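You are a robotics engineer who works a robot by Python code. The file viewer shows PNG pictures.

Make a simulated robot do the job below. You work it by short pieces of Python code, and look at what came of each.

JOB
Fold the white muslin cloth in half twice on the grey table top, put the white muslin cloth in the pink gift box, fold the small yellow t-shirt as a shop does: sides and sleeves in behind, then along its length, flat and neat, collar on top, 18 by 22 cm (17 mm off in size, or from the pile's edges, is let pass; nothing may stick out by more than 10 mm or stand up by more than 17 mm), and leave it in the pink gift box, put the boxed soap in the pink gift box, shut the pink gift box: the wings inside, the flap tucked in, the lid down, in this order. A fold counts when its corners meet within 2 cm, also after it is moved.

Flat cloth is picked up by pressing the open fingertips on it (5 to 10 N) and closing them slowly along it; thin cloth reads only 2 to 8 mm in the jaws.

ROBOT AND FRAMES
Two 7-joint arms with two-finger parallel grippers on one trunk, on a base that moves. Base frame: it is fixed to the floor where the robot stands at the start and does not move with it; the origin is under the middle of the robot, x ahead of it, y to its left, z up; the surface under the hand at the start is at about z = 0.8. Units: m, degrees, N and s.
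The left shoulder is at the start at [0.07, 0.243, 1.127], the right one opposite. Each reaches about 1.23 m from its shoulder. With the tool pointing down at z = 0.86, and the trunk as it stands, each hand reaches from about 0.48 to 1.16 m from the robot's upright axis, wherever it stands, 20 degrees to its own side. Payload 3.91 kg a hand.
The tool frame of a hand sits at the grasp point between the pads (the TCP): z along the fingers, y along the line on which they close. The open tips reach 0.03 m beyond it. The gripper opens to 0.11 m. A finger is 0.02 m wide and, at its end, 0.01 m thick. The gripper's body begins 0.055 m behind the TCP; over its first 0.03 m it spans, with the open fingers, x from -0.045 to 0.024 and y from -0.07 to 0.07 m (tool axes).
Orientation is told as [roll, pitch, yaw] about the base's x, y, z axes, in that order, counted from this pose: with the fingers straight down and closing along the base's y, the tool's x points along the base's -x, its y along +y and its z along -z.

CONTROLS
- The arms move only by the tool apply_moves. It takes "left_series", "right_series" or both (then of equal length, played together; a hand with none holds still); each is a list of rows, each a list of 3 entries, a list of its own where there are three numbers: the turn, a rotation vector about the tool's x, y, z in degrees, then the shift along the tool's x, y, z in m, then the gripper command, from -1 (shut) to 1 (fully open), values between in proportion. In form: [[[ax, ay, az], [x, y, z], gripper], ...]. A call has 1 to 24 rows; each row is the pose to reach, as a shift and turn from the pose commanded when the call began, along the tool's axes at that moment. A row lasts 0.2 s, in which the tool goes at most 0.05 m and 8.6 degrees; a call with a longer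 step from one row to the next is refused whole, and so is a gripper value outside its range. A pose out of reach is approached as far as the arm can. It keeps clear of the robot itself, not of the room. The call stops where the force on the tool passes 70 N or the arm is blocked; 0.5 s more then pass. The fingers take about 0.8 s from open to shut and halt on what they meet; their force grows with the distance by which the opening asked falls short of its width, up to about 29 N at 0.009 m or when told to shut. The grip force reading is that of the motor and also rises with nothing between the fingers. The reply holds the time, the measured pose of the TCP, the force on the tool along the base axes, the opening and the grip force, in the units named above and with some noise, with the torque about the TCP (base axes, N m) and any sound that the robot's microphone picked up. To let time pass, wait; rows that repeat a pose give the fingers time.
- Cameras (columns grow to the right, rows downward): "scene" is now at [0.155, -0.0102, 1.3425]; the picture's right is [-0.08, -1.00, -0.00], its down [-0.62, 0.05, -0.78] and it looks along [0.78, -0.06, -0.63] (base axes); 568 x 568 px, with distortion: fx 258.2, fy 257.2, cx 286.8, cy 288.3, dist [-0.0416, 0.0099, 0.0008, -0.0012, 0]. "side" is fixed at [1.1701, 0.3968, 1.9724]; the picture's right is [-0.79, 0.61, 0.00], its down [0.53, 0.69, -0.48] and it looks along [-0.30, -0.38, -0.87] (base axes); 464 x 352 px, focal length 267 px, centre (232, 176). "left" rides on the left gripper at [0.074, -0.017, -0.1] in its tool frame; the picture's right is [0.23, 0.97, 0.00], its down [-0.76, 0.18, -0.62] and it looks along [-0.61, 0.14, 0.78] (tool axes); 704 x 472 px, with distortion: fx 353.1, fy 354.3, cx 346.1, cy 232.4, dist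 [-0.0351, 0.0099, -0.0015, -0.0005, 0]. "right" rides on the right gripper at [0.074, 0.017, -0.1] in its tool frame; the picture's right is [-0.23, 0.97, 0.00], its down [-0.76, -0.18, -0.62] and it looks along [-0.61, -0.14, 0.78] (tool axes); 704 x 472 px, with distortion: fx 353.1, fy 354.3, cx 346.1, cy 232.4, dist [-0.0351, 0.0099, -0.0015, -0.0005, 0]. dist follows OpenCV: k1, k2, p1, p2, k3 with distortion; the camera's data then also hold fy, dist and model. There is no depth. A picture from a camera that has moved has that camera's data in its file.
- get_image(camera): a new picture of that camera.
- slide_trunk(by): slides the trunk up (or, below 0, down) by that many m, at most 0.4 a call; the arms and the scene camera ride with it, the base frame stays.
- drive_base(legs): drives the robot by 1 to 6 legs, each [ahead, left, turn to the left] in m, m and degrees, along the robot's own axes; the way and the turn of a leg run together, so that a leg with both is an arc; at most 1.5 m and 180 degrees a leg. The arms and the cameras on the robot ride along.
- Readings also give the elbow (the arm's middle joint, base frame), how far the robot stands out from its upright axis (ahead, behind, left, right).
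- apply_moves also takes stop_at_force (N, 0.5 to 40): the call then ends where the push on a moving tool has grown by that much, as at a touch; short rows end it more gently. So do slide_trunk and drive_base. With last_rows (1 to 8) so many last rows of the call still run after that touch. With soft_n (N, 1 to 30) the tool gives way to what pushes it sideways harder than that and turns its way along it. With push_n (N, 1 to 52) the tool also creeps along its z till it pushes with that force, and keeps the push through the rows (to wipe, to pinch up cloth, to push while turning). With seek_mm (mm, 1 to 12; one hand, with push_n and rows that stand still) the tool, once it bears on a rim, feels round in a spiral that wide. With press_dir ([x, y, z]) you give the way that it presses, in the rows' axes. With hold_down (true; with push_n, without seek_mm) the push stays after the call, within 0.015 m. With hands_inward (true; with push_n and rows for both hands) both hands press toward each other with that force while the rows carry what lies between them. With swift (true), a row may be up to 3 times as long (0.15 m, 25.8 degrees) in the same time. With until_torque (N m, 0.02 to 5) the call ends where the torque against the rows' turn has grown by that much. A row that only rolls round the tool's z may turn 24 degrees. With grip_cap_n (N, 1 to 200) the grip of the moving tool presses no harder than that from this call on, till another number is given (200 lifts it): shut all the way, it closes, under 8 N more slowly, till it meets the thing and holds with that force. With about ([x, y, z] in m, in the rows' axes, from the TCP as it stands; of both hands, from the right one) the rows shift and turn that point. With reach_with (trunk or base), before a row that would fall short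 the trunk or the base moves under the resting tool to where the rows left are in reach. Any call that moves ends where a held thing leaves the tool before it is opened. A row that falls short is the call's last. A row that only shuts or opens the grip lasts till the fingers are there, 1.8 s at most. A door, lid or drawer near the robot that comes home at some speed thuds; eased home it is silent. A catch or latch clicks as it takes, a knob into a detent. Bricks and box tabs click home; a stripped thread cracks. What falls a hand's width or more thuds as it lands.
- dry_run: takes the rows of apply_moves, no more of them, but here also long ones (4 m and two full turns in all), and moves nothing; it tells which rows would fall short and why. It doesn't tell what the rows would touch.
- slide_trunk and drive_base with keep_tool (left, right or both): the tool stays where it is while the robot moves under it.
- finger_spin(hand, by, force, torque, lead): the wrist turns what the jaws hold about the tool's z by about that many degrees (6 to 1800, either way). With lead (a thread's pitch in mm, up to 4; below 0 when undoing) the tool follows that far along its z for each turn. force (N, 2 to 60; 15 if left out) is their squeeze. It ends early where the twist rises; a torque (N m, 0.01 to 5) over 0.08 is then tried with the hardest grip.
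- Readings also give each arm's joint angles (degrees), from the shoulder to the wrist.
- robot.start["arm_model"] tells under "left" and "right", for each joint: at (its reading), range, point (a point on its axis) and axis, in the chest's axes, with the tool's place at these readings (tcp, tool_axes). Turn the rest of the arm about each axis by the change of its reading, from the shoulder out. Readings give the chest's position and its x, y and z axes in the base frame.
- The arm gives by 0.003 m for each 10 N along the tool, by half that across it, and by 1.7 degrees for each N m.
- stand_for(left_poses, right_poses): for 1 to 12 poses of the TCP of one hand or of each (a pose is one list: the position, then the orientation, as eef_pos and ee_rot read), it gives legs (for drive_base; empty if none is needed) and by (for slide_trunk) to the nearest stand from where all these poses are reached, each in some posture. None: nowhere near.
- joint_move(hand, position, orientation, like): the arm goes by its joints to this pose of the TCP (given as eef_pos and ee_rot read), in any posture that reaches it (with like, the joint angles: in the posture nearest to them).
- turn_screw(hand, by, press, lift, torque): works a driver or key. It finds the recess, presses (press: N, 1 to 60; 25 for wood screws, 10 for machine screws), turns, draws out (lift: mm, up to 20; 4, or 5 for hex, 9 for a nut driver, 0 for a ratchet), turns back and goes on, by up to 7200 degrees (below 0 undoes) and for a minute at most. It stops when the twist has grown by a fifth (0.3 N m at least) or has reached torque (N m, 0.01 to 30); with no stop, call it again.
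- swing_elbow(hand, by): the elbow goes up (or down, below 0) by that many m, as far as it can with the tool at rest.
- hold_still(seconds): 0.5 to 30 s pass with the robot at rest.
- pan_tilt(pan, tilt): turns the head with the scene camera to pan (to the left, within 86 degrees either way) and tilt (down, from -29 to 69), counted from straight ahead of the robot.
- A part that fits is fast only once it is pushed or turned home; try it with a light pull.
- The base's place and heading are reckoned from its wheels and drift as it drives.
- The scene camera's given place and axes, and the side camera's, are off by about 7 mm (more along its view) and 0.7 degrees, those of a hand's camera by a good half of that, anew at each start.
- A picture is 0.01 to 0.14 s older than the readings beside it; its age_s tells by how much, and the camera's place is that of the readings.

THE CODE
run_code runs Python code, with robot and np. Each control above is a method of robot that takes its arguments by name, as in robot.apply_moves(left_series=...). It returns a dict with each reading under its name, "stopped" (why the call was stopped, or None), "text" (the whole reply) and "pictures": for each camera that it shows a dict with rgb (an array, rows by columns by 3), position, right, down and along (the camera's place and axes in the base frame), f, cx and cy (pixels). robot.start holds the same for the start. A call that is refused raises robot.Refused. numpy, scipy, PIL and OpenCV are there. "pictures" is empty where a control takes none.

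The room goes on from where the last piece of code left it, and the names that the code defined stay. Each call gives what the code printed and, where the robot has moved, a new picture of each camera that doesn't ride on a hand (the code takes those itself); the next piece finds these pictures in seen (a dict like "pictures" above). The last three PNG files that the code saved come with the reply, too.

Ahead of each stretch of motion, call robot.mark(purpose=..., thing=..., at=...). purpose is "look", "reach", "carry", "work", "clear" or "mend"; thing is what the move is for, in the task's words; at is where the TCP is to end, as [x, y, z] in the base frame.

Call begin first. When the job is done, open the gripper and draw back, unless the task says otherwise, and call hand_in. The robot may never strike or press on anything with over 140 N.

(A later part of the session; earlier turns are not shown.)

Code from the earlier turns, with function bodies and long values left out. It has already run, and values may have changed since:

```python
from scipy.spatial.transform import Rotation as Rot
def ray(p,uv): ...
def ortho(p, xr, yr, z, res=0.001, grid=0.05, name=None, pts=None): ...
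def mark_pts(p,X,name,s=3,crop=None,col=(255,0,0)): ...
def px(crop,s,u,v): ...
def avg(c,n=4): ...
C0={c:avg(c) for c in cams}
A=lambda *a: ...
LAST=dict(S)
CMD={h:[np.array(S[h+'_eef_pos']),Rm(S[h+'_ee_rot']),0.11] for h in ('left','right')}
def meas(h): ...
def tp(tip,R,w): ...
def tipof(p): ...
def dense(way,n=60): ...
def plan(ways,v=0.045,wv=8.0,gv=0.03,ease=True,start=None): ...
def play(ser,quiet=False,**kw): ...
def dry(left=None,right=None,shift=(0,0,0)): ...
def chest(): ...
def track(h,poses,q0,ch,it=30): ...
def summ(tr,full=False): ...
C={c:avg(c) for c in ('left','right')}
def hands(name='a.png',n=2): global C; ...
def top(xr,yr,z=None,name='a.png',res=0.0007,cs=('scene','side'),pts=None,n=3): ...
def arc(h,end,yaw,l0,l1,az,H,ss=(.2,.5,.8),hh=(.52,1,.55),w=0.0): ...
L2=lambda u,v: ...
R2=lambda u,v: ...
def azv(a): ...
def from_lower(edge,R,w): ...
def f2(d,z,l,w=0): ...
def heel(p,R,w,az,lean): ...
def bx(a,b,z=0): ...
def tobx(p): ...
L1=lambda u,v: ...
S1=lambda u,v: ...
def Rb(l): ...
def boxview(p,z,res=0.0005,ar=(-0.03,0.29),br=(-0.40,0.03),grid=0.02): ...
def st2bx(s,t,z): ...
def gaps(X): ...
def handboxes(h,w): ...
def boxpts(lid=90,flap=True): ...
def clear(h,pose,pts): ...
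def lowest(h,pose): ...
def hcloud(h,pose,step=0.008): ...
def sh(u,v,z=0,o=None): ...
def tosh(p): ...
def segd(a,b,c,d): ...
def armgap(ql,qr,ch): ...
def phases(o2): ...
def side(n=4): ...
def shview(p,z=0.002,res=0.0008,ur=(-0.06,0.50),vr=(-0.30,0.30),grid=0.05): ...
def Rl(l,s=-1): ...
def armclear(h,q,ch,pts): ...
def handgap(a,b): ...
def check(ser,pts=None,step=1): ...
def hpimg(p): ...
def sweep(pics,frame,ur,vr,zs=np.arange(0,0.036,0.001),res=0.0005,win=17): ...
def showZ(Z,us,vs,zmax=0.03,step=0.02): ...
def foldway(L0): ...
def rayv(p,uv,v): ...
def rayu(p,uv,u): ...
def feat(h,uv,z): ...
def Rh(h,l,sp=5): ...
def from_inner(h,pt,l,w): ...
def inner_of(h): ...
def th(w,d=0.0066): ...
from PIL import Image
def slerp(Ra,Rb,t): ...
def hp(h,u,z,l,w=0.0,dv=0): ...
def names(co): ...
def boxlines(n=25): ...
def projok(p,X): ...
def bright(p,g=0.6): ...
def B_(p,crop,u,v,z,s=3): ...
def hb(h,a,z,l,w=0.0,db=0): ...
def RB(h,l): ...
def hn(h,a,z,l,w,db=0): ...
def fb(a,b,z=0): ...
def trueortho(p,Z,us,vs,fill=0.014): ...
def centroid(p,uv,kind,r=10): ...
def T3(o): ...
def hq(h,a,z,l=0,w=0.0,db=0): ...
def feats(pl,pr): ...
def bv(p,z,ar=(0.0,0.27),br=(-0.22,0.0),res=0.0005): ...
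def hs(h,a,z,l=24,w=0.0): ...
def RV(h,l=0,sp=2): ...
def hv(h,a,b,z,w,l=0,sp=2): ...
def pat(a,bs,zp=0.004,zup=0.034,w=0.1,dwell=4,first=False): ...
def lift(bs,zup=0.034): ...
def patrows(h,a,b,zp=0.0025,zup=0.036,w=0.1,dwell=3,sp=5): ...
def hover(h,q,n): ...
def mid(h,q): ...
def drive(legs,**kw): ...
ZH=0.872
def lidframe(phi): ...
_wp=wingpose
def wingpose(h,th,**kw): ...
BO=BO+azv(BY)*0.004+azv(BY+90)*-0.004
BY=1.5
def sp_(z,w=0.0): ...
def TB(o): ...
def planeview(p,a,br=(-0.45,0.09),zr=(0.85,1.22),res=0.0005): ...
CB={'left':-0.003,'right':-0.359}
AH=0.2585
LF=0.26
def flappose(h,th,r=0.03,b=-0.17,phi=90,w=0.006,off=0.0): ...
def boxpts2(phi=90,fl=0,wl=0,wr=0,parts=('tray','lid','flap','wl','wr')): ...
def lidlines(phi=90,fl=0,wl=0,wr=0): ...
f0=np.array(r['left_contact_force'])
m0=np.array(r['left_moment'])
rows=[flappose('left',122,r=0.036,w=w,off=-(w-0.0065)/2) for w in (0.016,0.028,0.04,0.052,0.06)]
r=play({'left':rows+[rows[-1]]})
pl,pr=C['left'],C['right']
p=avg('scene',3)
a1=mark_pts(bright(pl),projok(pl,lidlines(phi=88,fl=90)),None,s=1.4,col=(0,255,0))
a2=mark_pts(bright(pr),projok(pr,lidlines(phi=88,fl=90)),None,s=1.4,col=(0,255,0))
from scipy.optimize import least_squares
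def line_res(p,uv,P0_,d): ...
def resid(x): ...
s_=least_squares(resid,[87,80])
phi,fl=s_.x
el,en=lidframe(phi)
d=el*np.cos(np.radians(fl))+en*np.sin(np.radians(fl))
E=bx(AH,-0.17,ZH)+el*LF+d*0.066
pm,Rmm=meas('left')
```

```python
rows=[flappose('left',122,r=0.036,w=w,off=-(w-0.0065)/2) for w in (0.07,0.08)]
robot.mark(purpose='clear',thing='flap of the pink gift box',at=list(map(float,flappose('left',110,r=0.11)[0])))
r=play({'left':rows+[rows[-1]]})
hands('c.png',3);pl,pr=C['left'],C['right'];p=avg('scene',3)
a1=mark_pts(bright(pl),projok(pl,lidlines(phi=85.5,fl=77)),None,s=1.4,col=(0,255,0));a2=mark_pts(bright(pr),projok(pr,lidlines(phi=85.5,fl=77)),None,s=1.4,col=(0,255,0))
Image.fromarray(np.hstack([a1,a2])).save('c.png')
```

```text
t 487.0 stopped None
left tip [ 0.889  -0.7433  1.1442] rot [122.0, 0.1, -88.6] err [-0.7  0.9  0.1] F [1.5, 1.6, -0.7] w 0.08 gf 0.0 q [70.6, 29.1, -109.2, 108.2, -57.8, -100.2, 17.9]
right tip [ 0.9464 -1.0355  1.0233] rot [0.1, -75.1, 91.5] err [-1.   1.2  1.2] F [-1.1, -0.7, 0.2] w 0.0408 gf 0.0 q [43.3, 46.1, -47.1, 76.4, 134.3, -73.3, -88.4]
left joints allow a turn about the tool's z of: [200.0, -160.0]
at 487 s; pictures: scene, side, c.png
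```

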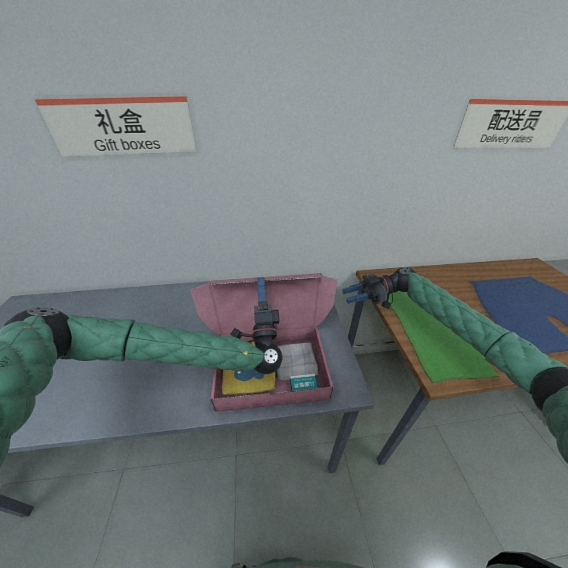

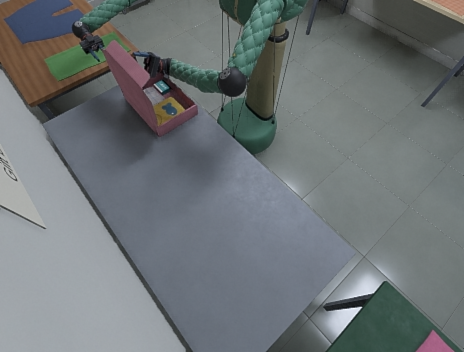

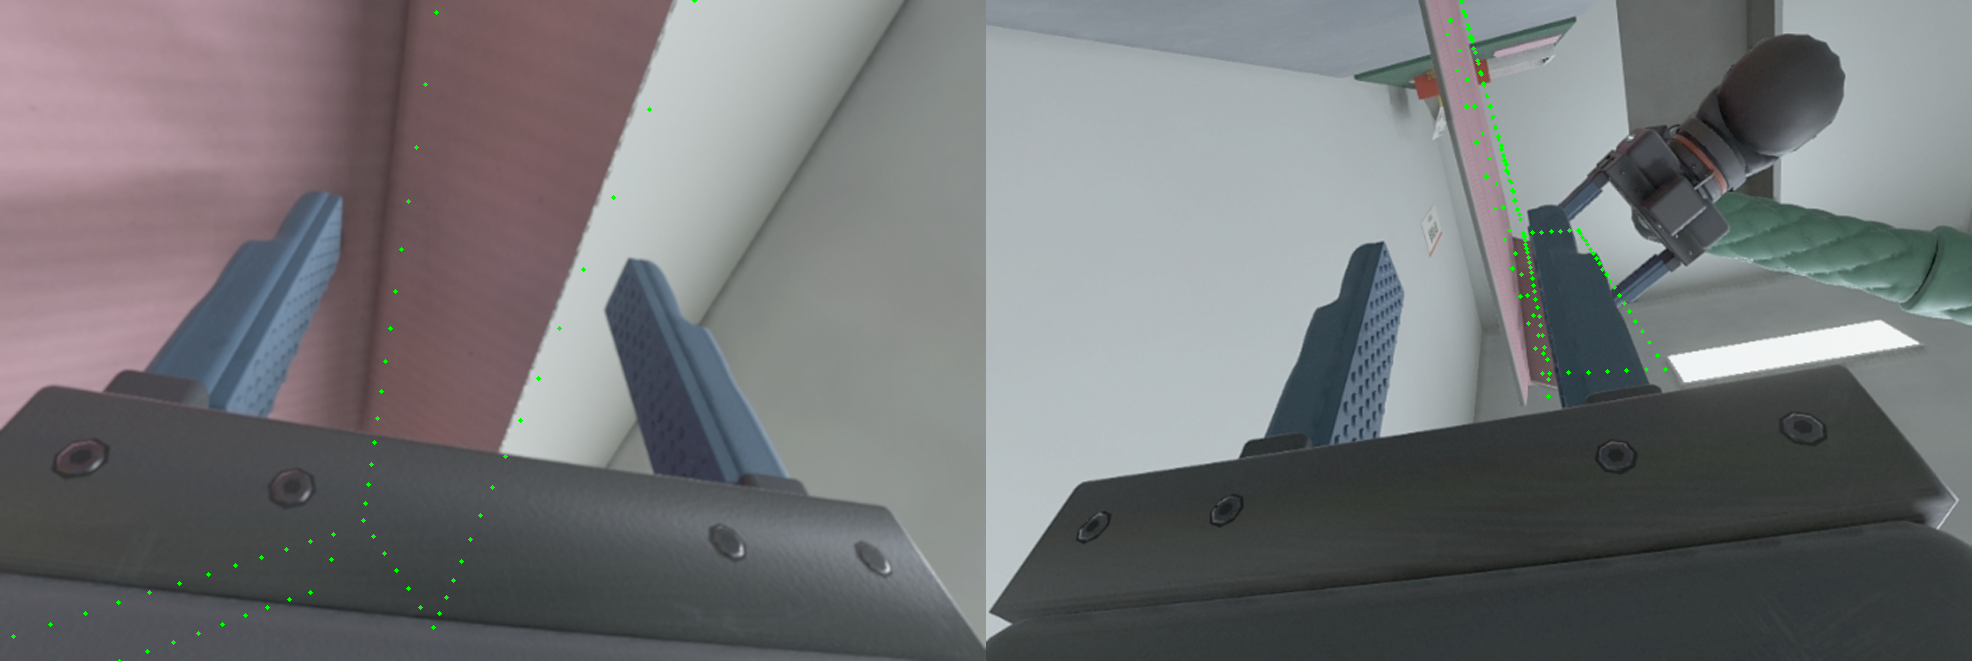

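```python
def resid(x):
    phi,fl=x;el,en=lidframe(phi);eb=azv(BY+90);o=bx(AH,0,ZH);d=el*np.cos(np.radians(fl))+en*np.sin(np.radians(fl))
    R_=[line_res(pl,px((0,0),1.4,*uv),o+el*LF+en*0.001,eb) for uv in ((408,20),(365,420))]
    R_+=[line_res(pl,px((0,0),1.4,*uv),o+el*LF+d*0.066,eb) for uv in ((678,5),(503,448))]
    R_+=[line_res(pr,px((0,0),1.4,u-986,v),o+eb*-0.422,el) for u,v in ((1524,395),(1452,130))]
    return R_
s_=least_squares(resid,[87,80]);print(s_.x,np.round(s_.fun,4))
PHI,FL=s_.x
# compare camera-up / camera-down for the whole sequence
def wp(h,th,r=0.03,l=0.17,phi=90,tilt=15,w=0.006,off=0.0,up=False):
    q=_wp(h,th,r=r,l=l,phi=phi,tilt=tilt,w=w,off=off)
    return q if up else (q[0],q[1]@np.diag([-1.,-1.,1.]),q[2])
seq=[dict(th=t,phi=PHI,tilt=15+25*t/100) for t in range(0,101,10)]+[dict(th=100,phi=f,tilt=40+10*(PHI-f)/50) for f in np.arange(85,34,-5)]
ch=chest()
for up in (False,True):
  for h in ('left','right'):
    d=dense([tuple(CMD[h]),wp(h,0,r=0.1,up=up)],20)+[wp(h,up=up,**k) for k in seq]
    tr=track(h,d,LAST[h+'_joint angles'],ch)
    print(up,h,summ(tr[:21]),summ(tr[21:]),tr[21][0].round(0),tr[31][0].round(0),tr[-1][0].round(0))
    print('   ',[(round(k['phi']),)+clear(h,ps,boxpts2(k['phi'],FL,parts=('tray','lid','flap')))+(round(armclear(h,t[0],ch,boxpts2(k['phi'],FL,parts=('tray',))),3),) for k,ps,t in list(zip(seq,d[21:],tr[21:]))[6::3]])
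```

```text
[88.37415095 60.10386763] [ 0.0018  0.0002  0.0003 -0.0003  0.0015 -0.001 ]
False left maxerr 0.000 minmargin 25 maxerr 0.000 minmargin 20 [ 63.  54. -83.  85. -22.  53.  80.] [ 56.  45. -75. 118.  13. -84.  83.] [  2.  33. -44. 117. -67. -58.  96.]
    [(88, 'f-', 0.0272, np.float64(0.237)), (88, 'f-', 0.024, np.float64(0.243)), (80, 'body2', 0.0174, np.float64(0.222)), (65, 'body2', 0.0114, np.float64(0.166)), (50, 'body2', 0.0052, np.float64(0.112)), (35, 'body2', -0.001, np.float64(0.073))]
False right maxerr 0.000 minmargin 29 maxerr 0.000 minmargin 21 [ 33.  31. -23.  81. 111. -81. -77.] [ 21.  18. -26. 117.  -4. -84.  37.] [ -8.  19. -25. 116. -70. -35.  87.]
    [(88, 'f+', 0.0254, np.float64(0.227)), (88, 'f+', 0.024, np.float64(0.188)), (80, 'body2', 0.0172, np.float64(0.175)), (65, 'body2', 0.011, np.float64(0.158)), (50, 'body2', 0.0053, np.float64(0.112)), (35, 'body2', -0.0007, np.float64(0.073))]
True left maxerr 0.000 minmargin 5 maxerr 0.146 minmargin 0 [  98.   45. -138.   85. -155.  -53.   47.] [  66.   46.  -88.  118. -163.   82.   91.] [  94.    6. -147.  119. -164.  115.  172.]
    [(88, 'f+', 0.0272, np.float64(0.237)), (88, 'cam', 0.0217, np.float64(0.243)), (80, 'cam', 0.0147, np.float64(0.224)), (65, 'cam', 0.011, np.float64(0.187)), (50, 'cam', 0.0076, np.float64(0.162)), (35, 'cam', 0.0046, np.float64(0.128))]
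True right maxerr 0.000 minmargin 30 maxerr 0.009 minmargin 0 [ 34.  33. -26.  81. 114. -79. 103.] [ 13. -23.   5. 117. -21. -74. 172.] [-15. -19.   4. 116.  43.  -8. 128.]
    [(88, 'f+', 0.0254, np.float64(0.156)), (88, 'cam', 0.0216, np.float64(0.17)), (80, 'cam', 0.0149, np.float64(0.177)), (65, 'cam', 0.0113, np.float64(0.161)), (50, 'cam', 0.0079, np.float64(0.111)), (35, 'cam', 0.0048, np.float64(0.073))]
at 487 s; pictures: none, as the robot has not moved
```

```python
def allclear(h,pose,pts):
    p_,R,w=pose;L=(pts-p_)@R;o={}
    for k,(lo,hi) in handboxes(h,w).items():
        dd=np.maximum(lo-L,L-hi);o[k]=round(float((np.linalg.norm(np.maximum(dd,0),axis=1)+np.minimum(dd.max(1),0)).min()),3)
    return o
TR=boxpts2(parts=('tray',))
for l in (0.15,0.17,0.19):
  for phi in (50,42,35):
    out=[]
    FLP=boxpts2(phi,60,parts=('lid','flap'))
    for tilt in (30,35,40,45,50,55,60):
        ps=wp('left',99,l=l,phi=phi,tilt=tilt)
        out.append('%d:%s %s low%.3f'%(tilt,clear('left',ps,FLP),clear('left',ps,TR),lowest('left',ps)[1]))
    print(l,phi);print('   '+'\n   '.join(out))
```

```text
0.15 50
   30:('f-', 0.0225) ('cam', -0.007) low0.045
   35:('f-', 0.0218) ('cam', -0.011) low0.058
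   40:('f-', 0.0211) ('cam', 0.0008) low0.072
   45:('f-', 0.0204) ('cam', 0.0127) low0.082
   50:('body2', 0.0141) ('cam', 0.0239) low0.093
   55:('body2', 0.0023) ('cam', 0.0345) low0.105
   60:('body2', -0.0089) ('cam', 0.0467) low0.118
0.15 42
   30:('f-', 0.0225) ('cam', -0.0077) low0.008
   35:('f-', 0.0218) ('cam', -0.0138) low0.020
   40:('f-', 0.0211) ('cam', -0.0205) low0.033
   45:('f-', 0.0204) ('cam', -0.0184) low0.046
   50:('body2', 0.0141) ('cam', -0.0106) low0.058
   55:('body2', 0.0023) ('cam', -0.0012) low0.069
   60:('body2', -0.0089) ('cam', 0.0112) low0.081
0.15 35
   30:('f-', 0.0225) ('body2', -0.0225) low-0.038
   35:('f-', 0.0218) ('body2', -0.0186) low-0.015
   40:('f-', 0.0211) ('cam', -0.0181) low-0.001
   45:('f-', 0.0204) ('cam', -0.02) low0.011
   50:('body2', 0.0141) ('cam', -0.0132) low0.024
   55:('body2', 0.0023) ('cam', -0.0065) low0.038
   60:('body2', -0.0089) ('cam', -0.0005) low0.048
0.17 50
   30:('f-', 0.0226) ('cam', -0.0074) low0.060
   35:('f-', 0.0218) ('cam', 0.0043) low0.073
   40:('f-', 0.0211) ('cam', 0.016) low0.087
   45:('body2', 0.0115) ('cam', 0.0268) low0.098
   50:('body2', 0.0012) ('cam', 0.038) low0.109
   55:('body2', -0.0059) ('cam', 0.0506) low0.121
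   60:('body2', -0.0091) ('cam', 0.0636) low0.133
0.17 42
   30:('f-', 0.0226) ('cam', -0.0178) low0.022
   35:('f-', 0.0218) ('cam', -0.02) low0.033
   40:('f-', 0.0211) ('cam', -0.0127) low0.046
   45:('body2', 0.0115) ('cam', -0.0056) low0.059
   50:('body2', 0.0012) ('cam', 0.0051) low0.072
   55:('body2', -0.0059) ('cam', 0.018) low0.083
   60:('body2', -0.0091) ('cam', 0.0308) low0.094
0.17 35
   30:('f-', 0.0226) ('cam', -0.0151) low-0.026
   35:('f-', 0.0218) ('cam', -0.0214) low-0.004
   40:('f-', 0.0211) ('cam', -0.0147) low0.010
   45:('body2', 0.0115) ('cam', -0.0072) low0.022
   50:('body2', 0.0012) ('cam', 0.0005) low0.035
   55:('body2', -0.0059) ('cam', 0.0092) low0.049
   60:('body2', -0.0091) ('cam', 0.0167) low0.060
0.19 50
   30:('f-', 0.0226) ('cam', 0.0091) low0.075
   35:('body', 0.0171) ('cam', 0.0207) low0.088
   40:('body', 0.009) ('cam', 0.0313) low0.102
   45:('body', 0.0004) ('cam', 0.0429) low0.113
   50:('body', -0.0076) ('cam', 0.0556) low0.124
   55:('body', -0.0132) ('cam', 0.0687) low0.136
   60:('body', -0.0147) ('cam', 0.082) low0.148
0.19 42
   30:('f-', 0.0226) ('cam', -0.0153) low0.035
   35:('body', 0.0171) ('cam', -0.008) low0.047
   40:('body', 0.009) ('cam', -0.0007) low0.059
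   45:('body', 0.0004) ('cam', 0.012) low0.073
   50:('body', -0.0076) ('cam', 0.0251) low0.085
   55:('body', -0.0132) ('cam', 0.038) low0.096
   60:('body', -0.0147) ('cam', 0.0507) low0.107
0.19 35
   30:('f-', 0.0226) ('cam', -0.0178) low-0.015
   35:('body', 0.0171) ('cam', -0.0102) low0.008
   40:('body', 0.009) ('cam', -0.0021) low0.021
   45:('body', 0.0004) ('cam', 0.0072) low0.034
   50:('body', -0.0076) ('cam', 0.0168) low0.047
   55:('body', -0.0132) ('cam', 0.0256) low0.060
   60:('body', -0.0147) ('cam', 0.034) low0.071
at 487 s; pictures: none, as the robot has not moved
```

```python
PHI=88.4;FL=60;LW=0.175
pts=boxpts2(PHI,FL)
p0,R_a,w0=CMD['left'];preL=wp('left',0,r=0.095,l=LW,phi=PHI,w=0.036);preR=wp('right',0,r=0.095,l=LW,phi=PHI,w=0.036)
print(np.degrees(Rot.from_matrix(R_a.T@preL[1]).magnitude()),tobx(tipof(CMD['left'])),tobx(tipof(preL)))
t0=tipof(CMD['left'])
ways=[tp(t0-R_a[:,2]*0.045-azv(BY)*0.015,slerp(R_a,preL[1],0.03),0.078),tp(bx(0.135,-0.06,1.095),slerp(R_a,preL[1],0.4),0.06),tp(bx(0.165,0.075,1.06),slerp(R_a,preL[1],0.8),0.045),tp(bx(0.225,0.105,1.05),slerp(R_a,preL[1],0.97),0.038),preL]
pr0=tuple(CMD['right'])
ser=plan({'left':ways,'right':[pr0,pr0,dense([pr0,preR],2)[1],preR,preR]});T=check(ser,pts);print(dry(ser['left'],ser['right']))
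print([clear('left',q,pts) for q in ser['left']])
```

```text
133.5583506111276 [ 0.20849574 -0.17        1.14408867] [0.25361371 0.092      1.04693177]
left maxerr 0.000 minmargin 15 qend [ 63.  57. -83.  83. -20.  58.  78.] low ('wrist', 0.1386) box ('f+', 0.0303) arm 0.095
right maxerr 0.000 minmargin 29 qend [ 33.  34. -21.  78. 114. -85. -79.] low ('cam', 0.1588) box ('f-', 0.0345) arm 0.191
rows 19 armgap 0.35 handgap 0.259
every row is in reach
[('f+', 0.0303), ('f+', 0.0573), ('f+', 0.0581), ('f+', 0.0588), ('f+', 0.0579), ('f+', 0.0568), ('f+', 0.0562), ('f+', 0.0565), ('f+', 0.0568), ('f+', 0.057), ('f+', 0.0647), ('f+', 0.074), ('f+', 0.0669), ('f+', 0.0632), ('f+', 0.0593), ('f+', 0.0484), ('f+', 0.044), ('f+', 0.0413), ('f+', 0.0345)]
at 487 s; pictures: scene, side
```

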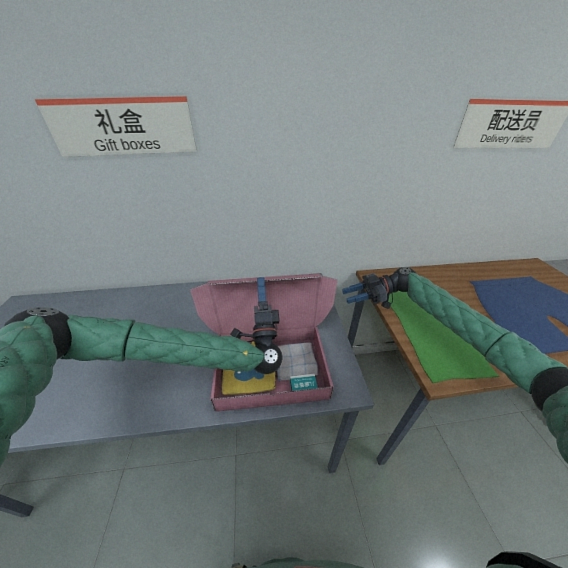

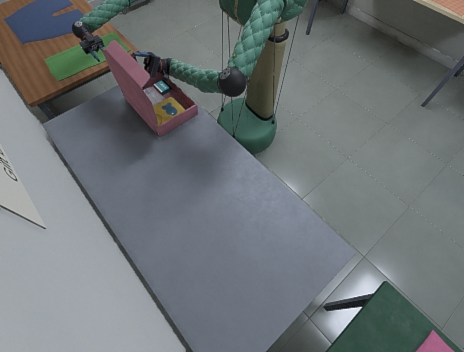

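```python
robot.mark(purpose='reach',thing='wings of the pink gift box',at=list(map(float,wp('left',0,l=LW,phi=PHI)[0])))
r=play(ser)
F0={h:np.array(r[h+'_contact_force']) for h in CB}
hands('c.png',3);pl,pr=C['left'],C['right'];p=avg('scene',3)
def over(phi,fl,wl=0,wr=0):
    X=lidlines(phi,fl,wl,wr)
    a1=mark_pts(bright(pl),projok(pl,X),None,s=1.4,col=(0,255,0));a2=mark_pts(bright(pr),projok(pr,X),None,s=1.4,col=(0,255,0))
    Image.fromarray(np.hstack([a1,a2])).save('c.png')
    mark_pts(p,list(X)+list(boxlines(12)),'b.png',s=5,crop=(150,230,390,420),col=(0,255,0))
over(PHI,FL)
```

```text
t 492.2 stopped None
left tip [ 0.9289 -0.4809  1.0454] rot [7.0, -75.1, -95.3] err [ 0.9  0.2 -1.6] F [0.8, 0.2, -0.3] w 0.0368 gf 0.1 q [53.5, 56.4, -67.7, 84.2, -29.5, 60.1, 83.6]
right tip [ 0.9428 -1.0255  1.0464] rot [-6.0, -74.6, 97.5] err [ 0.6  1.4 -0.4] F [-1.3, -0.7, 0.7] w 0.0378 gf 0.1 q [43.4, 46.9, -46.3, 79.3, 133.6, -72.0, -87.2]
left joints allow a turn about the tool's z of: [270.0, -120.0] | right joints allow a turn about the tool's z of: [270.0, -90.0]
at 492 s; pictures: scene, side, c.png, b.png
```

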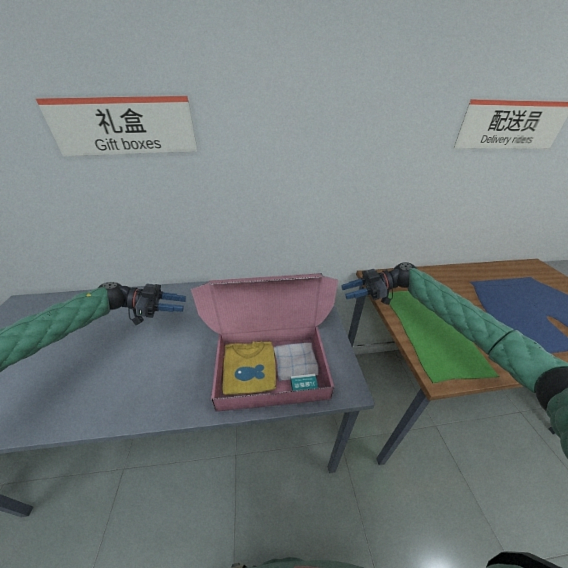

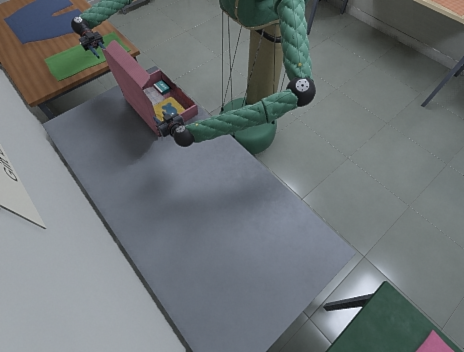

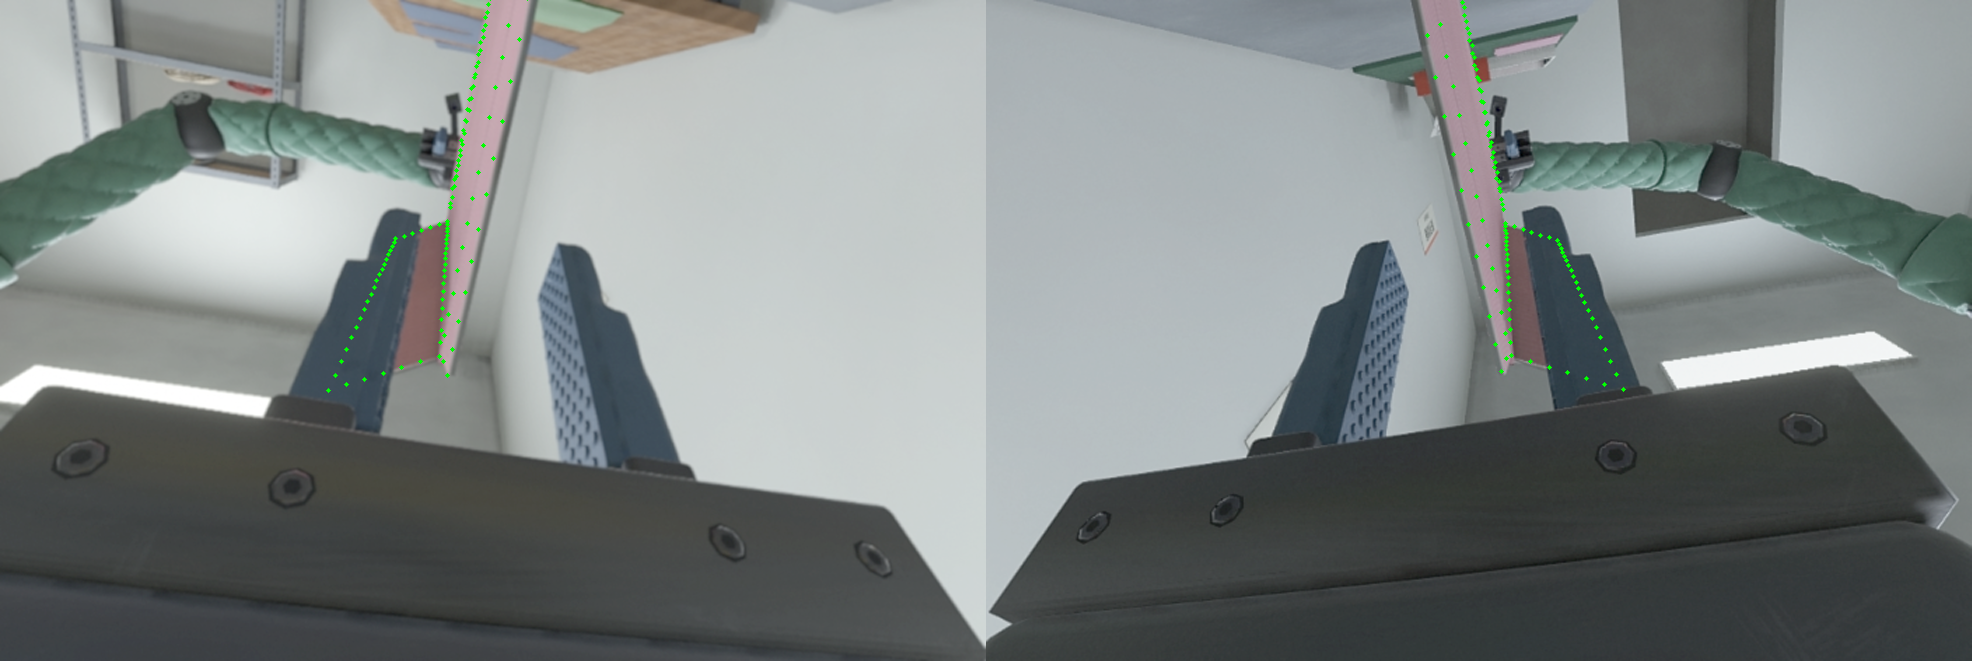

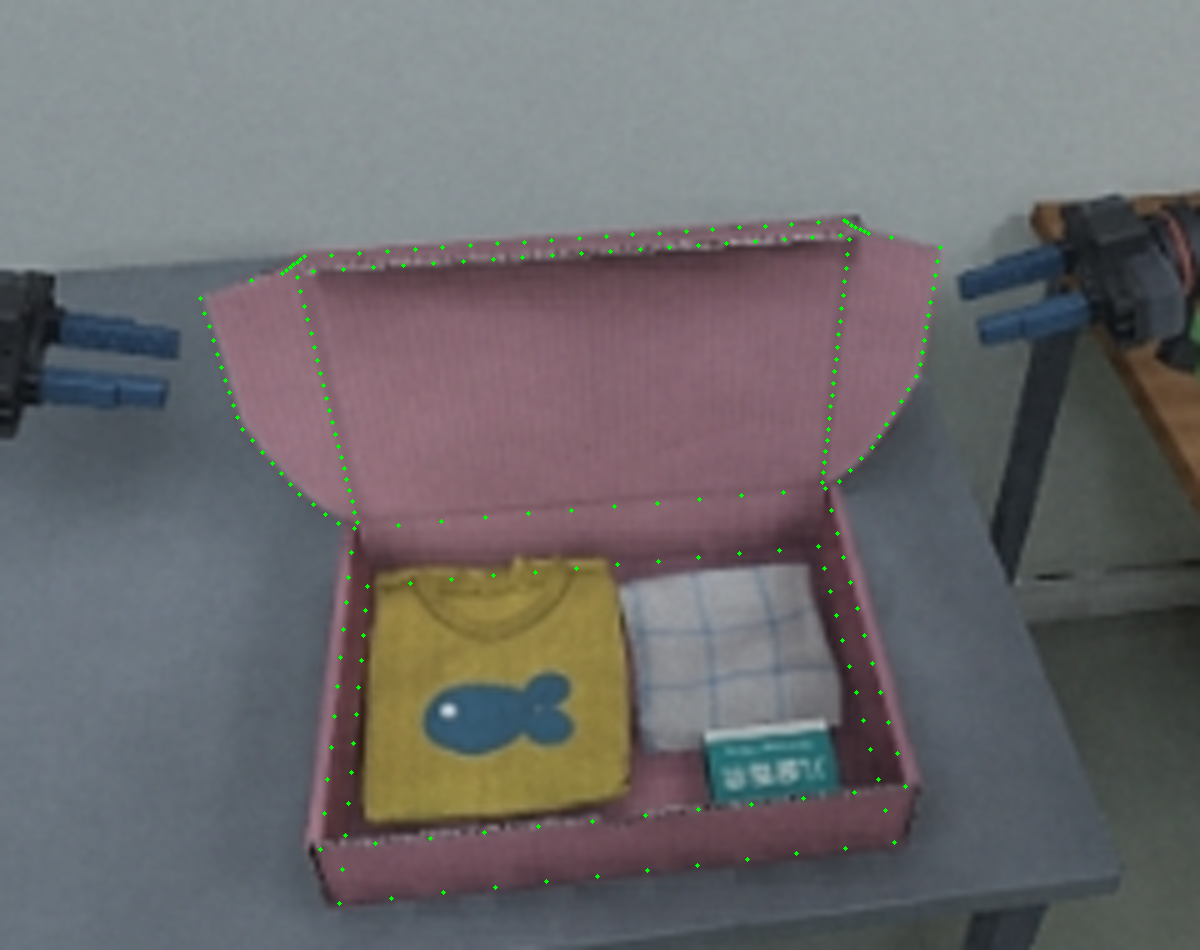

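```python
RW=0.032
def pushpose(h,th,yaw,w,r=RW,l=LW,phi=None,tilt=15,phiR=None,out=0.0):
    """outer fingertip on the wing's outer face (wing at th), hand yawed by yaw"""
    phi=PHI if phi is None else phi
    el,en=lidframe(phi);eo=azv(BY+90)*(1 if h=='left' else -1);t=np.radians(th)
    d=eo*np.cos(t)+en*np.sin(t);nn=-eo*np.sin(t)+en*np.cos(t)
    E=bx(AH,CB[h],ZH)+el*l+d*r-nn*0.0015+eo*out
    R=wp(h,yaw,phi=PHI if phiR is None else phiR,tilt=tilt)[1]
    el0,en0=lidframe(PHI if phiR is None else phiR);y=np.radians(yaw);ny=-eo*np.sin(y)+en0*np.cos(y)
    return tp(E+ny*w/2,R,w)
ins={h:[wp(h,0,r=0.06,l=LW,phi=PHI,w=0.024),wp(h,0,r=RW,l=LW,phi=PHI,w=0.012)] for h in CB}
s1_=plan(ins,v=0.025,gv=0.012)
for h in CB: s1_[h]+=[wp(h,0,r=RW,l=LW,phi=PHI,w=0.006)]
s2_={h:[wp(h,t,r=RW,l=LW,phi=PHI,w=0.006) for t in (4,10,17,24,31,38,45,52,59,66,72,75)] for h in CB}
al={h:s1_[h]+s2_[h] for h in CB};check(al,boxpts2(PHI,FL,parts=('tray','lid','flap')));print(dry(al['left'],al['right']))
r=play(s1_)
robot.mark(purpose='work',thing='wings of the pink gift box',at=list(map(float,pushpose('left',95,0,0.036,phi=32)[0])))
r=play(s2_)
print({h:np.array(r[h+'_contact_force'])-F0[h] for h in CB})
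hands('c.png',3);pl,pr=C['left'],C['right'];p=avg('scene',3);over(PHI,FL,69,69)
```

```text
left maxerr 0.000 minmargin 25 qend [ 38.  53. -64. 119. -17. -48.  79.] low ('cam', 0.1789) box ('f-', 0.0306) arm 0.151
right maxerr 0.000 minmargin 27 qend [  7.  16. -11. 117.  16. -43.   2.] low ('cam', 0.1789) box ('f-', 0.0297) arm 0.158
rows 17 armgap 0.388 handgap 0.274
every row is in reach
t 494.6 stopped None
left tip [ 0.9299 -0.5433  1.0466] rot [6.3, -75.1, -94.6] err [ 0.3  0.7 -0.4] F [2.0, 0.8, -0.6] w 0.006 gf 0.0 q [54.3, 53.5, -68.9, 86.9, -31.6, 55.0, 86.6]
right tip [ 0.9403 -0.963   1.0473] rot [-5.3, -74.8, 96.9] err [-0.1  0.8  0.4] F [-0.9, -0.6, 0.4] w 0.0052 gf 0.0 q [43.8, 44.4, -48.0, 82.5, 131.5, -67.3, -84.2]
left joints allow a turn about the tool's z of: [280.0, -130.0] | right joints allow a turn about the tool's z of: [270.0, -90.0]
t 498.0 stopped None
left tip [ 0.8977 -0.5663  1.0463] rot [0.5, -76.5, -13.9] err [-1.7  2.3  0.3] F [-0.1, 4.0, 1.1] w 0.0066 gf 1.4 q [59.4, 56.6, -89.8, 120.5, -21.0, -52.9, 96.0]
right tip [ 0.9079 -0.9392  1.0484] rot [-2.5, -76.9, 19.2] err [-1.2  1.6  2.2] F [-0.9, -2.6, -1.1] w 0.0066 gf 1.1 q [7.9, 22.2, -16.3, 118.3, 11.7, -41.1, 13.0]
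left joints allow a turn about the tool's z of: [300.0, -190.0] | right joints allow a turn about the tool's z of: [80.0, -300.0]
{'left': array([-0.9,  3.8,  1.4]), 'right': array([ 0.4, -1.9, -1.8])}
at 498 s; pictures: scene, side, c.png, b.png
```

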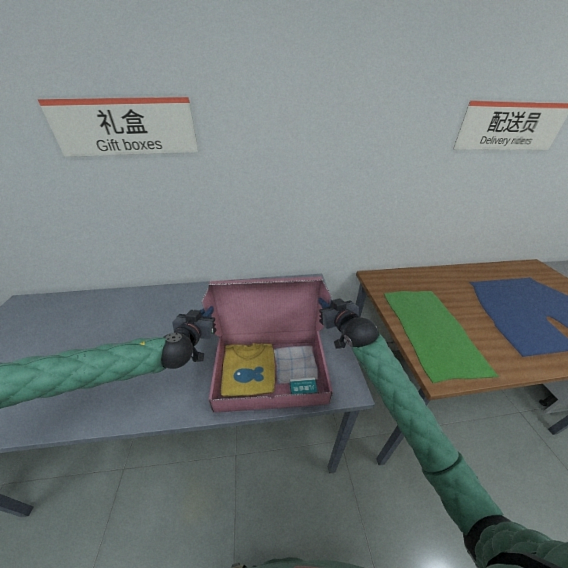

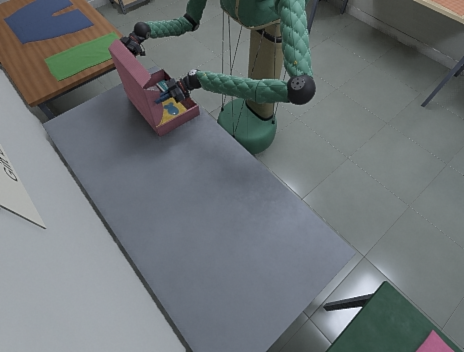

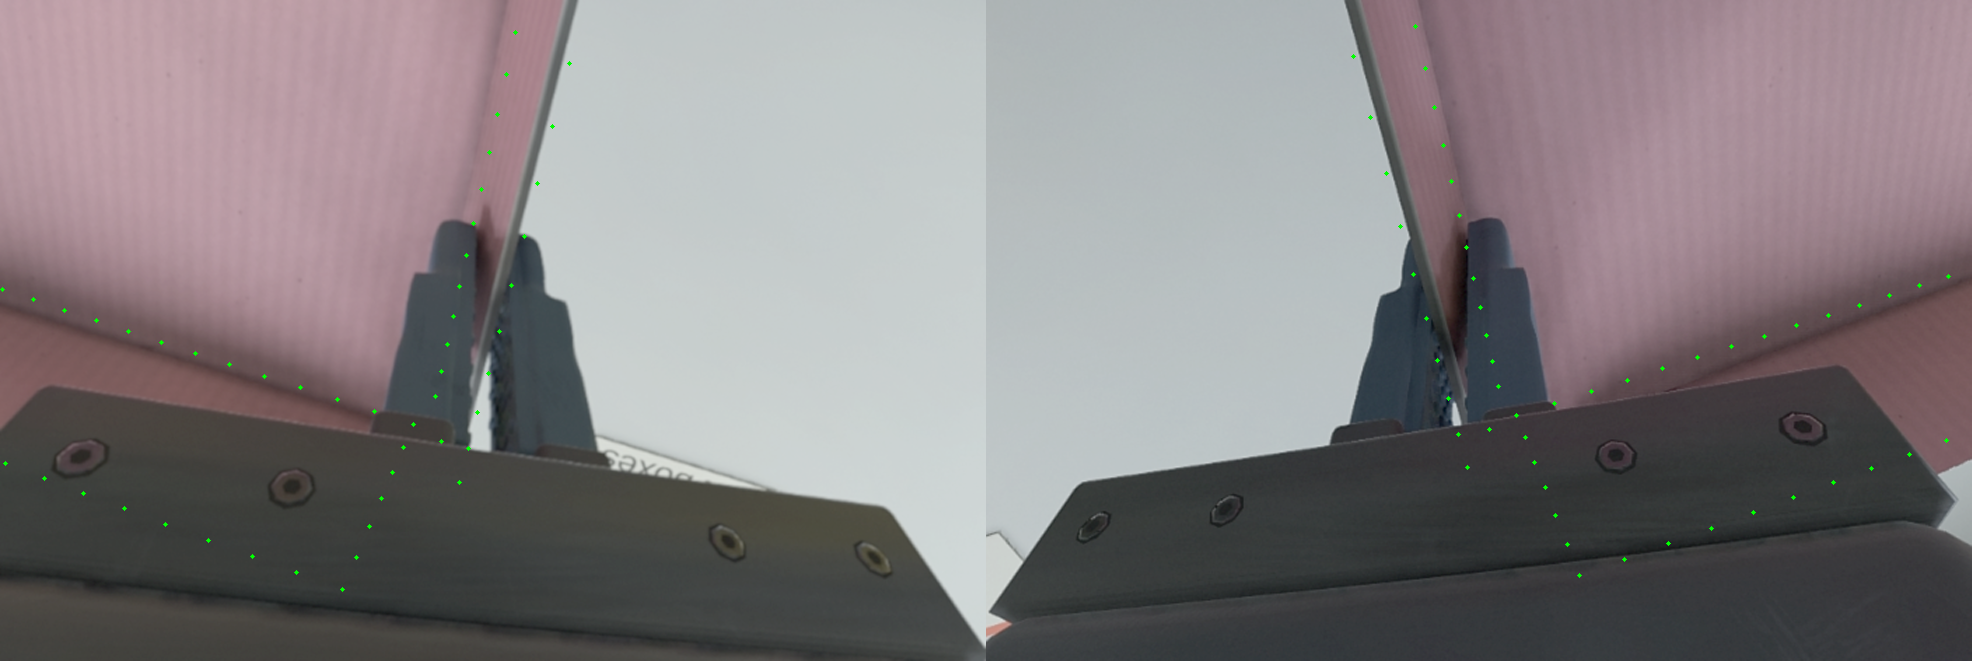

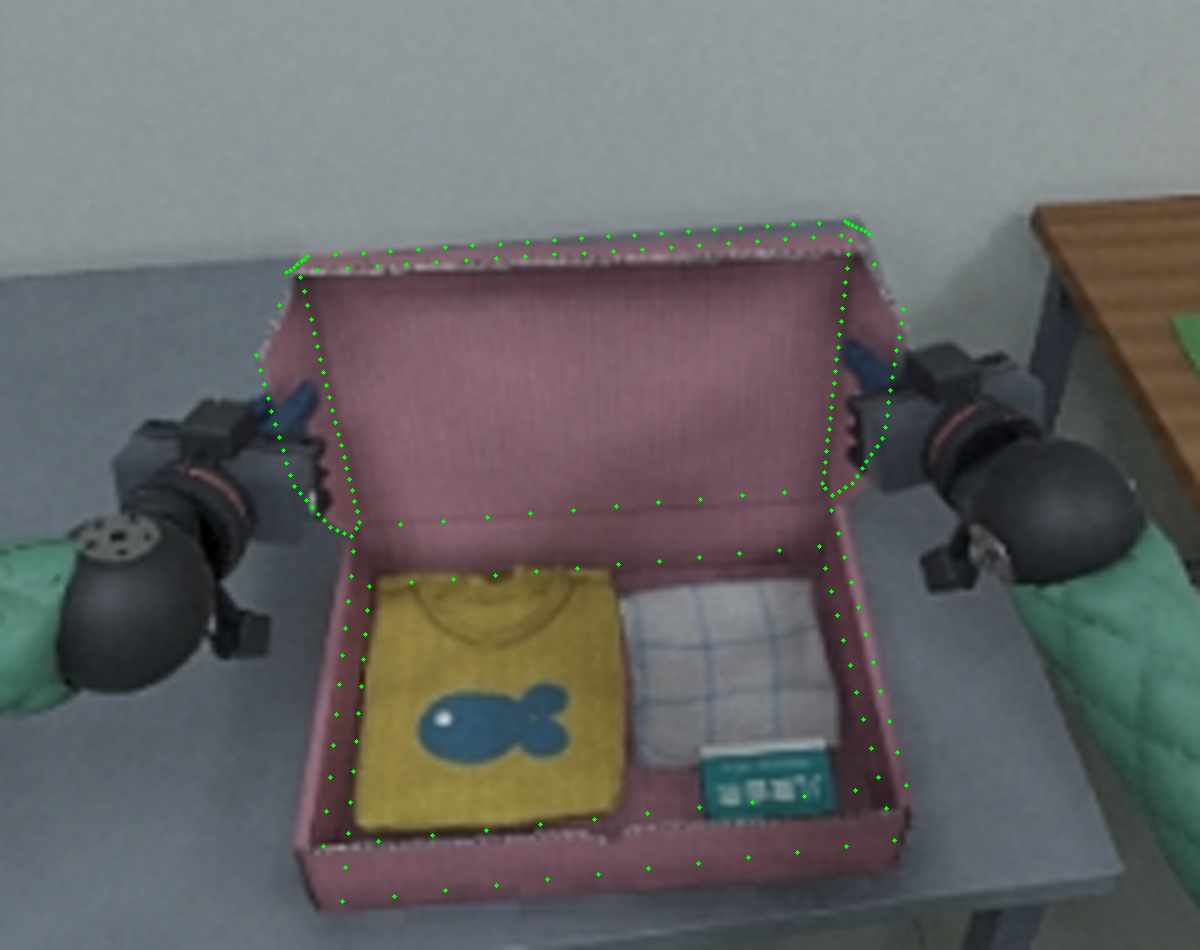

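```python
p=avg('scene',6);pl=avg('left',4);pr=avg('right',4)
mark_pts(p,None,'b.png',s=9,crop=(195,270,345,420))
cs=(150,230)
print('now',B_(p,cs,298,851,0.872,5),B_(p,cs,908,812,0.872,5))
print('eye',B_(p,cs,444,718,0.8235,5),'soap',B_(p,cs,701,748,0.831,5),B_(p,cs,826,740,0.831,5))
Image.fromarray(np.hstack([bv(p,0.069,(-0.04,0.28),(-0.40,0.04),res=0.0005)])).save('a.png')
```

```text
now [-0.0014  0.0146  0.872 ] [-0.0186 -0.3577  0.872 ]
eye [ 0.1148 -0.0644  0.8235] soap [ 0.0663 -0.2396  0.831 ] [ 0.0624 -0.3254  0.831 ]
at 498 s; pictures: b.png, a.png
```

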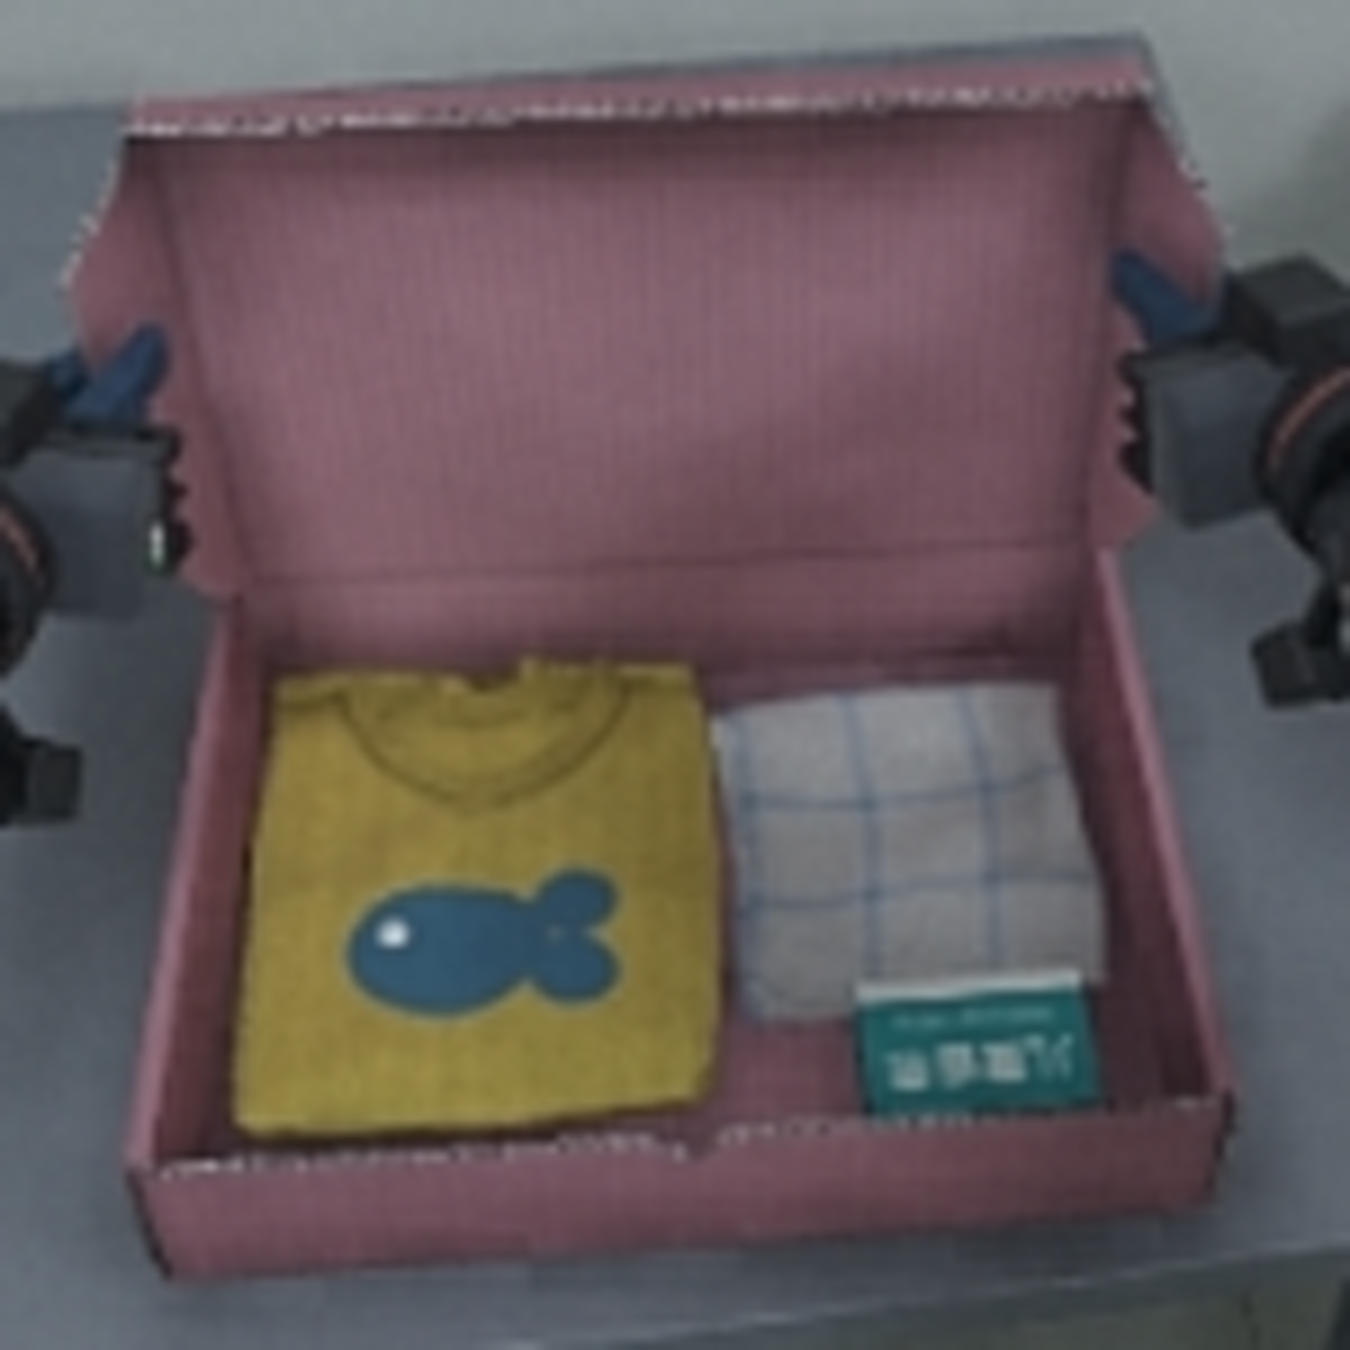

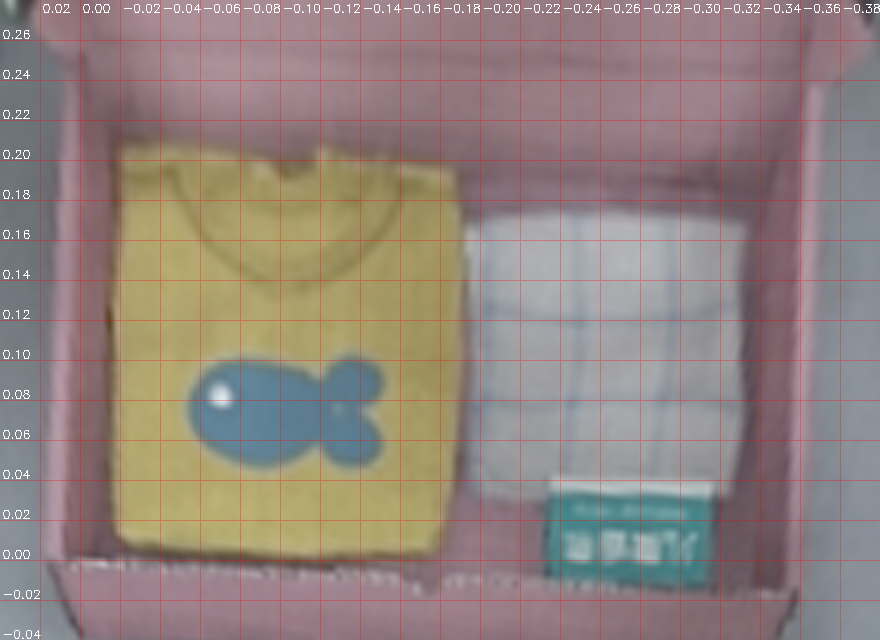

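```python
def model(x):
    global BO,BY
    da,db,dy,phi,tl,tr_,fl=x
    yaw=BY0+dy;ea=azv(yaw);eb=azv(yaw+90);O=BO0+azv(BY0)*da+azv(BY0+90)*db;ez=A(0,0,1)
    c,s=np.cos(np.radians(phi)),np.sin(np.radians(phi));el=-ea*c+ez*s;en=-ea*s-ez*c;H=O+ea*AH+ez*ZH
    L={'front':(O+ea*-0.003+ez*ZH,eb),'hinge':(H,eb),'lwall':(O+ez*ZH,ea),'rwall':(O+eb*-0.364+ez*ZH,ea),'fcrease':(H+el*LF,eb),
       'fedge':(H+el*LF+(el*np.cos(np.radians(fl))+en*np.sin(np.radians(fl)))*0.066,eb)}
    for h,t,sg in (('left',tl,1),('right',tr_,-1)):
        d=eb*sg*np.cos(np.radians(t))+en*np.sin(np.radians(t));c_=H+eb*CB[h]
        L[h[0]+'crease']=(c_+en*0.001-eb*sg*0.001,el);L[h[0]+'edge']=(c_+d*0.063,el)
    return L
def fit(obs,x0,free=range(7)):
    free=list(free)
    def f(v):
        x=np.array(x0,float);x[free]=v;L=model(x)
        return [line_res(p_,uv,*L[k])*w for p_,uv,k,w in obs]
    s=least_squares(f,np.array(x0,float)[free],x_scale=np.array([.001,.001,.3,.3,1,1,1])[free]);x=np.array(x0,float);x[free]=s.x
    print(np.round(x,4));print([(o[2],round(e/o[3]*1000,1)) for o,e in zip(obs,s.fun)]);return x
BO0,BY0=BO.copy(),BY
cs=(195,270);S9=lambda u,v:px(cs,9,u,v);H14=lambda u,v:px((0,0),1.4,u,v)
obs=[(p,S9(*uv),k,0.6) for k,uvs in (('front',((170,1170),(1200,1104))),('hinge',((250,585),(1080,545))),('lwall',((152,1150),(234,610))),('rwall',((1212,1080),(1097,560))),('fedge',((200,128),(1080,92)))) for uv in uvs]
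obs+=[(pl,H14(*uv),k,1) for k,uvs in (('lcrease',((505,5),(470,200))),('ledge',((573,5),(480,375))),('fcrease',((0,303),(375,420)))) for uv in uvs]
obs+=[(pr,H14(u-986,v),k,1) for k,uvs in (('rcrease',((1420,10),(1462,200))),('redge',((1350,5),(1462,400))),('fcrease',((1680,390),(1965,290)))) for u,v in uvs]
x=fit(obs,[0,0,-2,88,70,70,60])
```

```text
[ 4.00000e-04  9.50000e-03 -2.57240e+00  8.72822e+01  7.14238e+01
  6.95494e+01  5.61475e+01]
[('front', np.float64(-0.8)), ('front', np.float64(-0.5)), ('hinge', np.float64(0.2)), ('hinge', np.float64(1.3)), ('lwall', np.float64(-0.5)), ('lwall', np.float64(1.3)), ('rwall', np.float64(0.8)), ('rwall', np.float64(2.0)), ('fedge', np.float64(0.1)), ('fedge', np.float64(-0.1)), ('lcrease', np.float64(-1.4)), ('lcrease', np.float64(0.6)), ('ledge', np.float64(-0.1)), ('ledge', np.float64(0.1)), ('fcrease', np.float64(2.3)), ('fcrease', np.float64(0.2)), ('rcrease', np.float64(-0.1)), ('rcrease', np.float64(-0.5)), ('redge', np.float64(-0.5)), ('redge', np.float64(0.5)), ('fcrease', np.float64(-0.2)), ('fcrease', np.float64(-2.1))]
at 498 s; pictures: none, as the robot has not moved
```

```python
BO=BO0+azv(BY0)*x[0]+azv(BY0+90)*x[1];BY=BY0+x[2];PHI=x[3];FL=56
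s_=avg('side',4);s0_=C0['side']
ims=[np.array(ortho(q,(0.62,1.02),(-1.02,-0.5),0.872,res=0.0006,grid=0.02)) for q in (s0_,s_)]
Image.fromarray(np.hstack(ims)).save('a.png')
def inlid(h,phi):
    pm,Rmm=meas(h);w=LAST[h+'_grip_width'];el,en=lidframe(phi);eo=azv(BY+90)*(1 if h=='left' else -1)
    y=Rmm[:,1]*np.sign(Rmm[:,1]@(eo-en));E=pm+Rmm[:,2]*0.03+y*w/2;v=E-bx(AH,CB[h],ZH)
    return v@el,np.hypot(v@eo,v@en),np.degrees(np.arctan2(v@en,v@eo))
for h in CB: print(h,np.round(inlid(h,PHI),4))
```

```text
left [1.75900e-01 3.22000e-02 6.37813e+01]
right [1.77200e-01 1.44000e-02 5.19921e+01]
at 498 s; pictures: a.png
```

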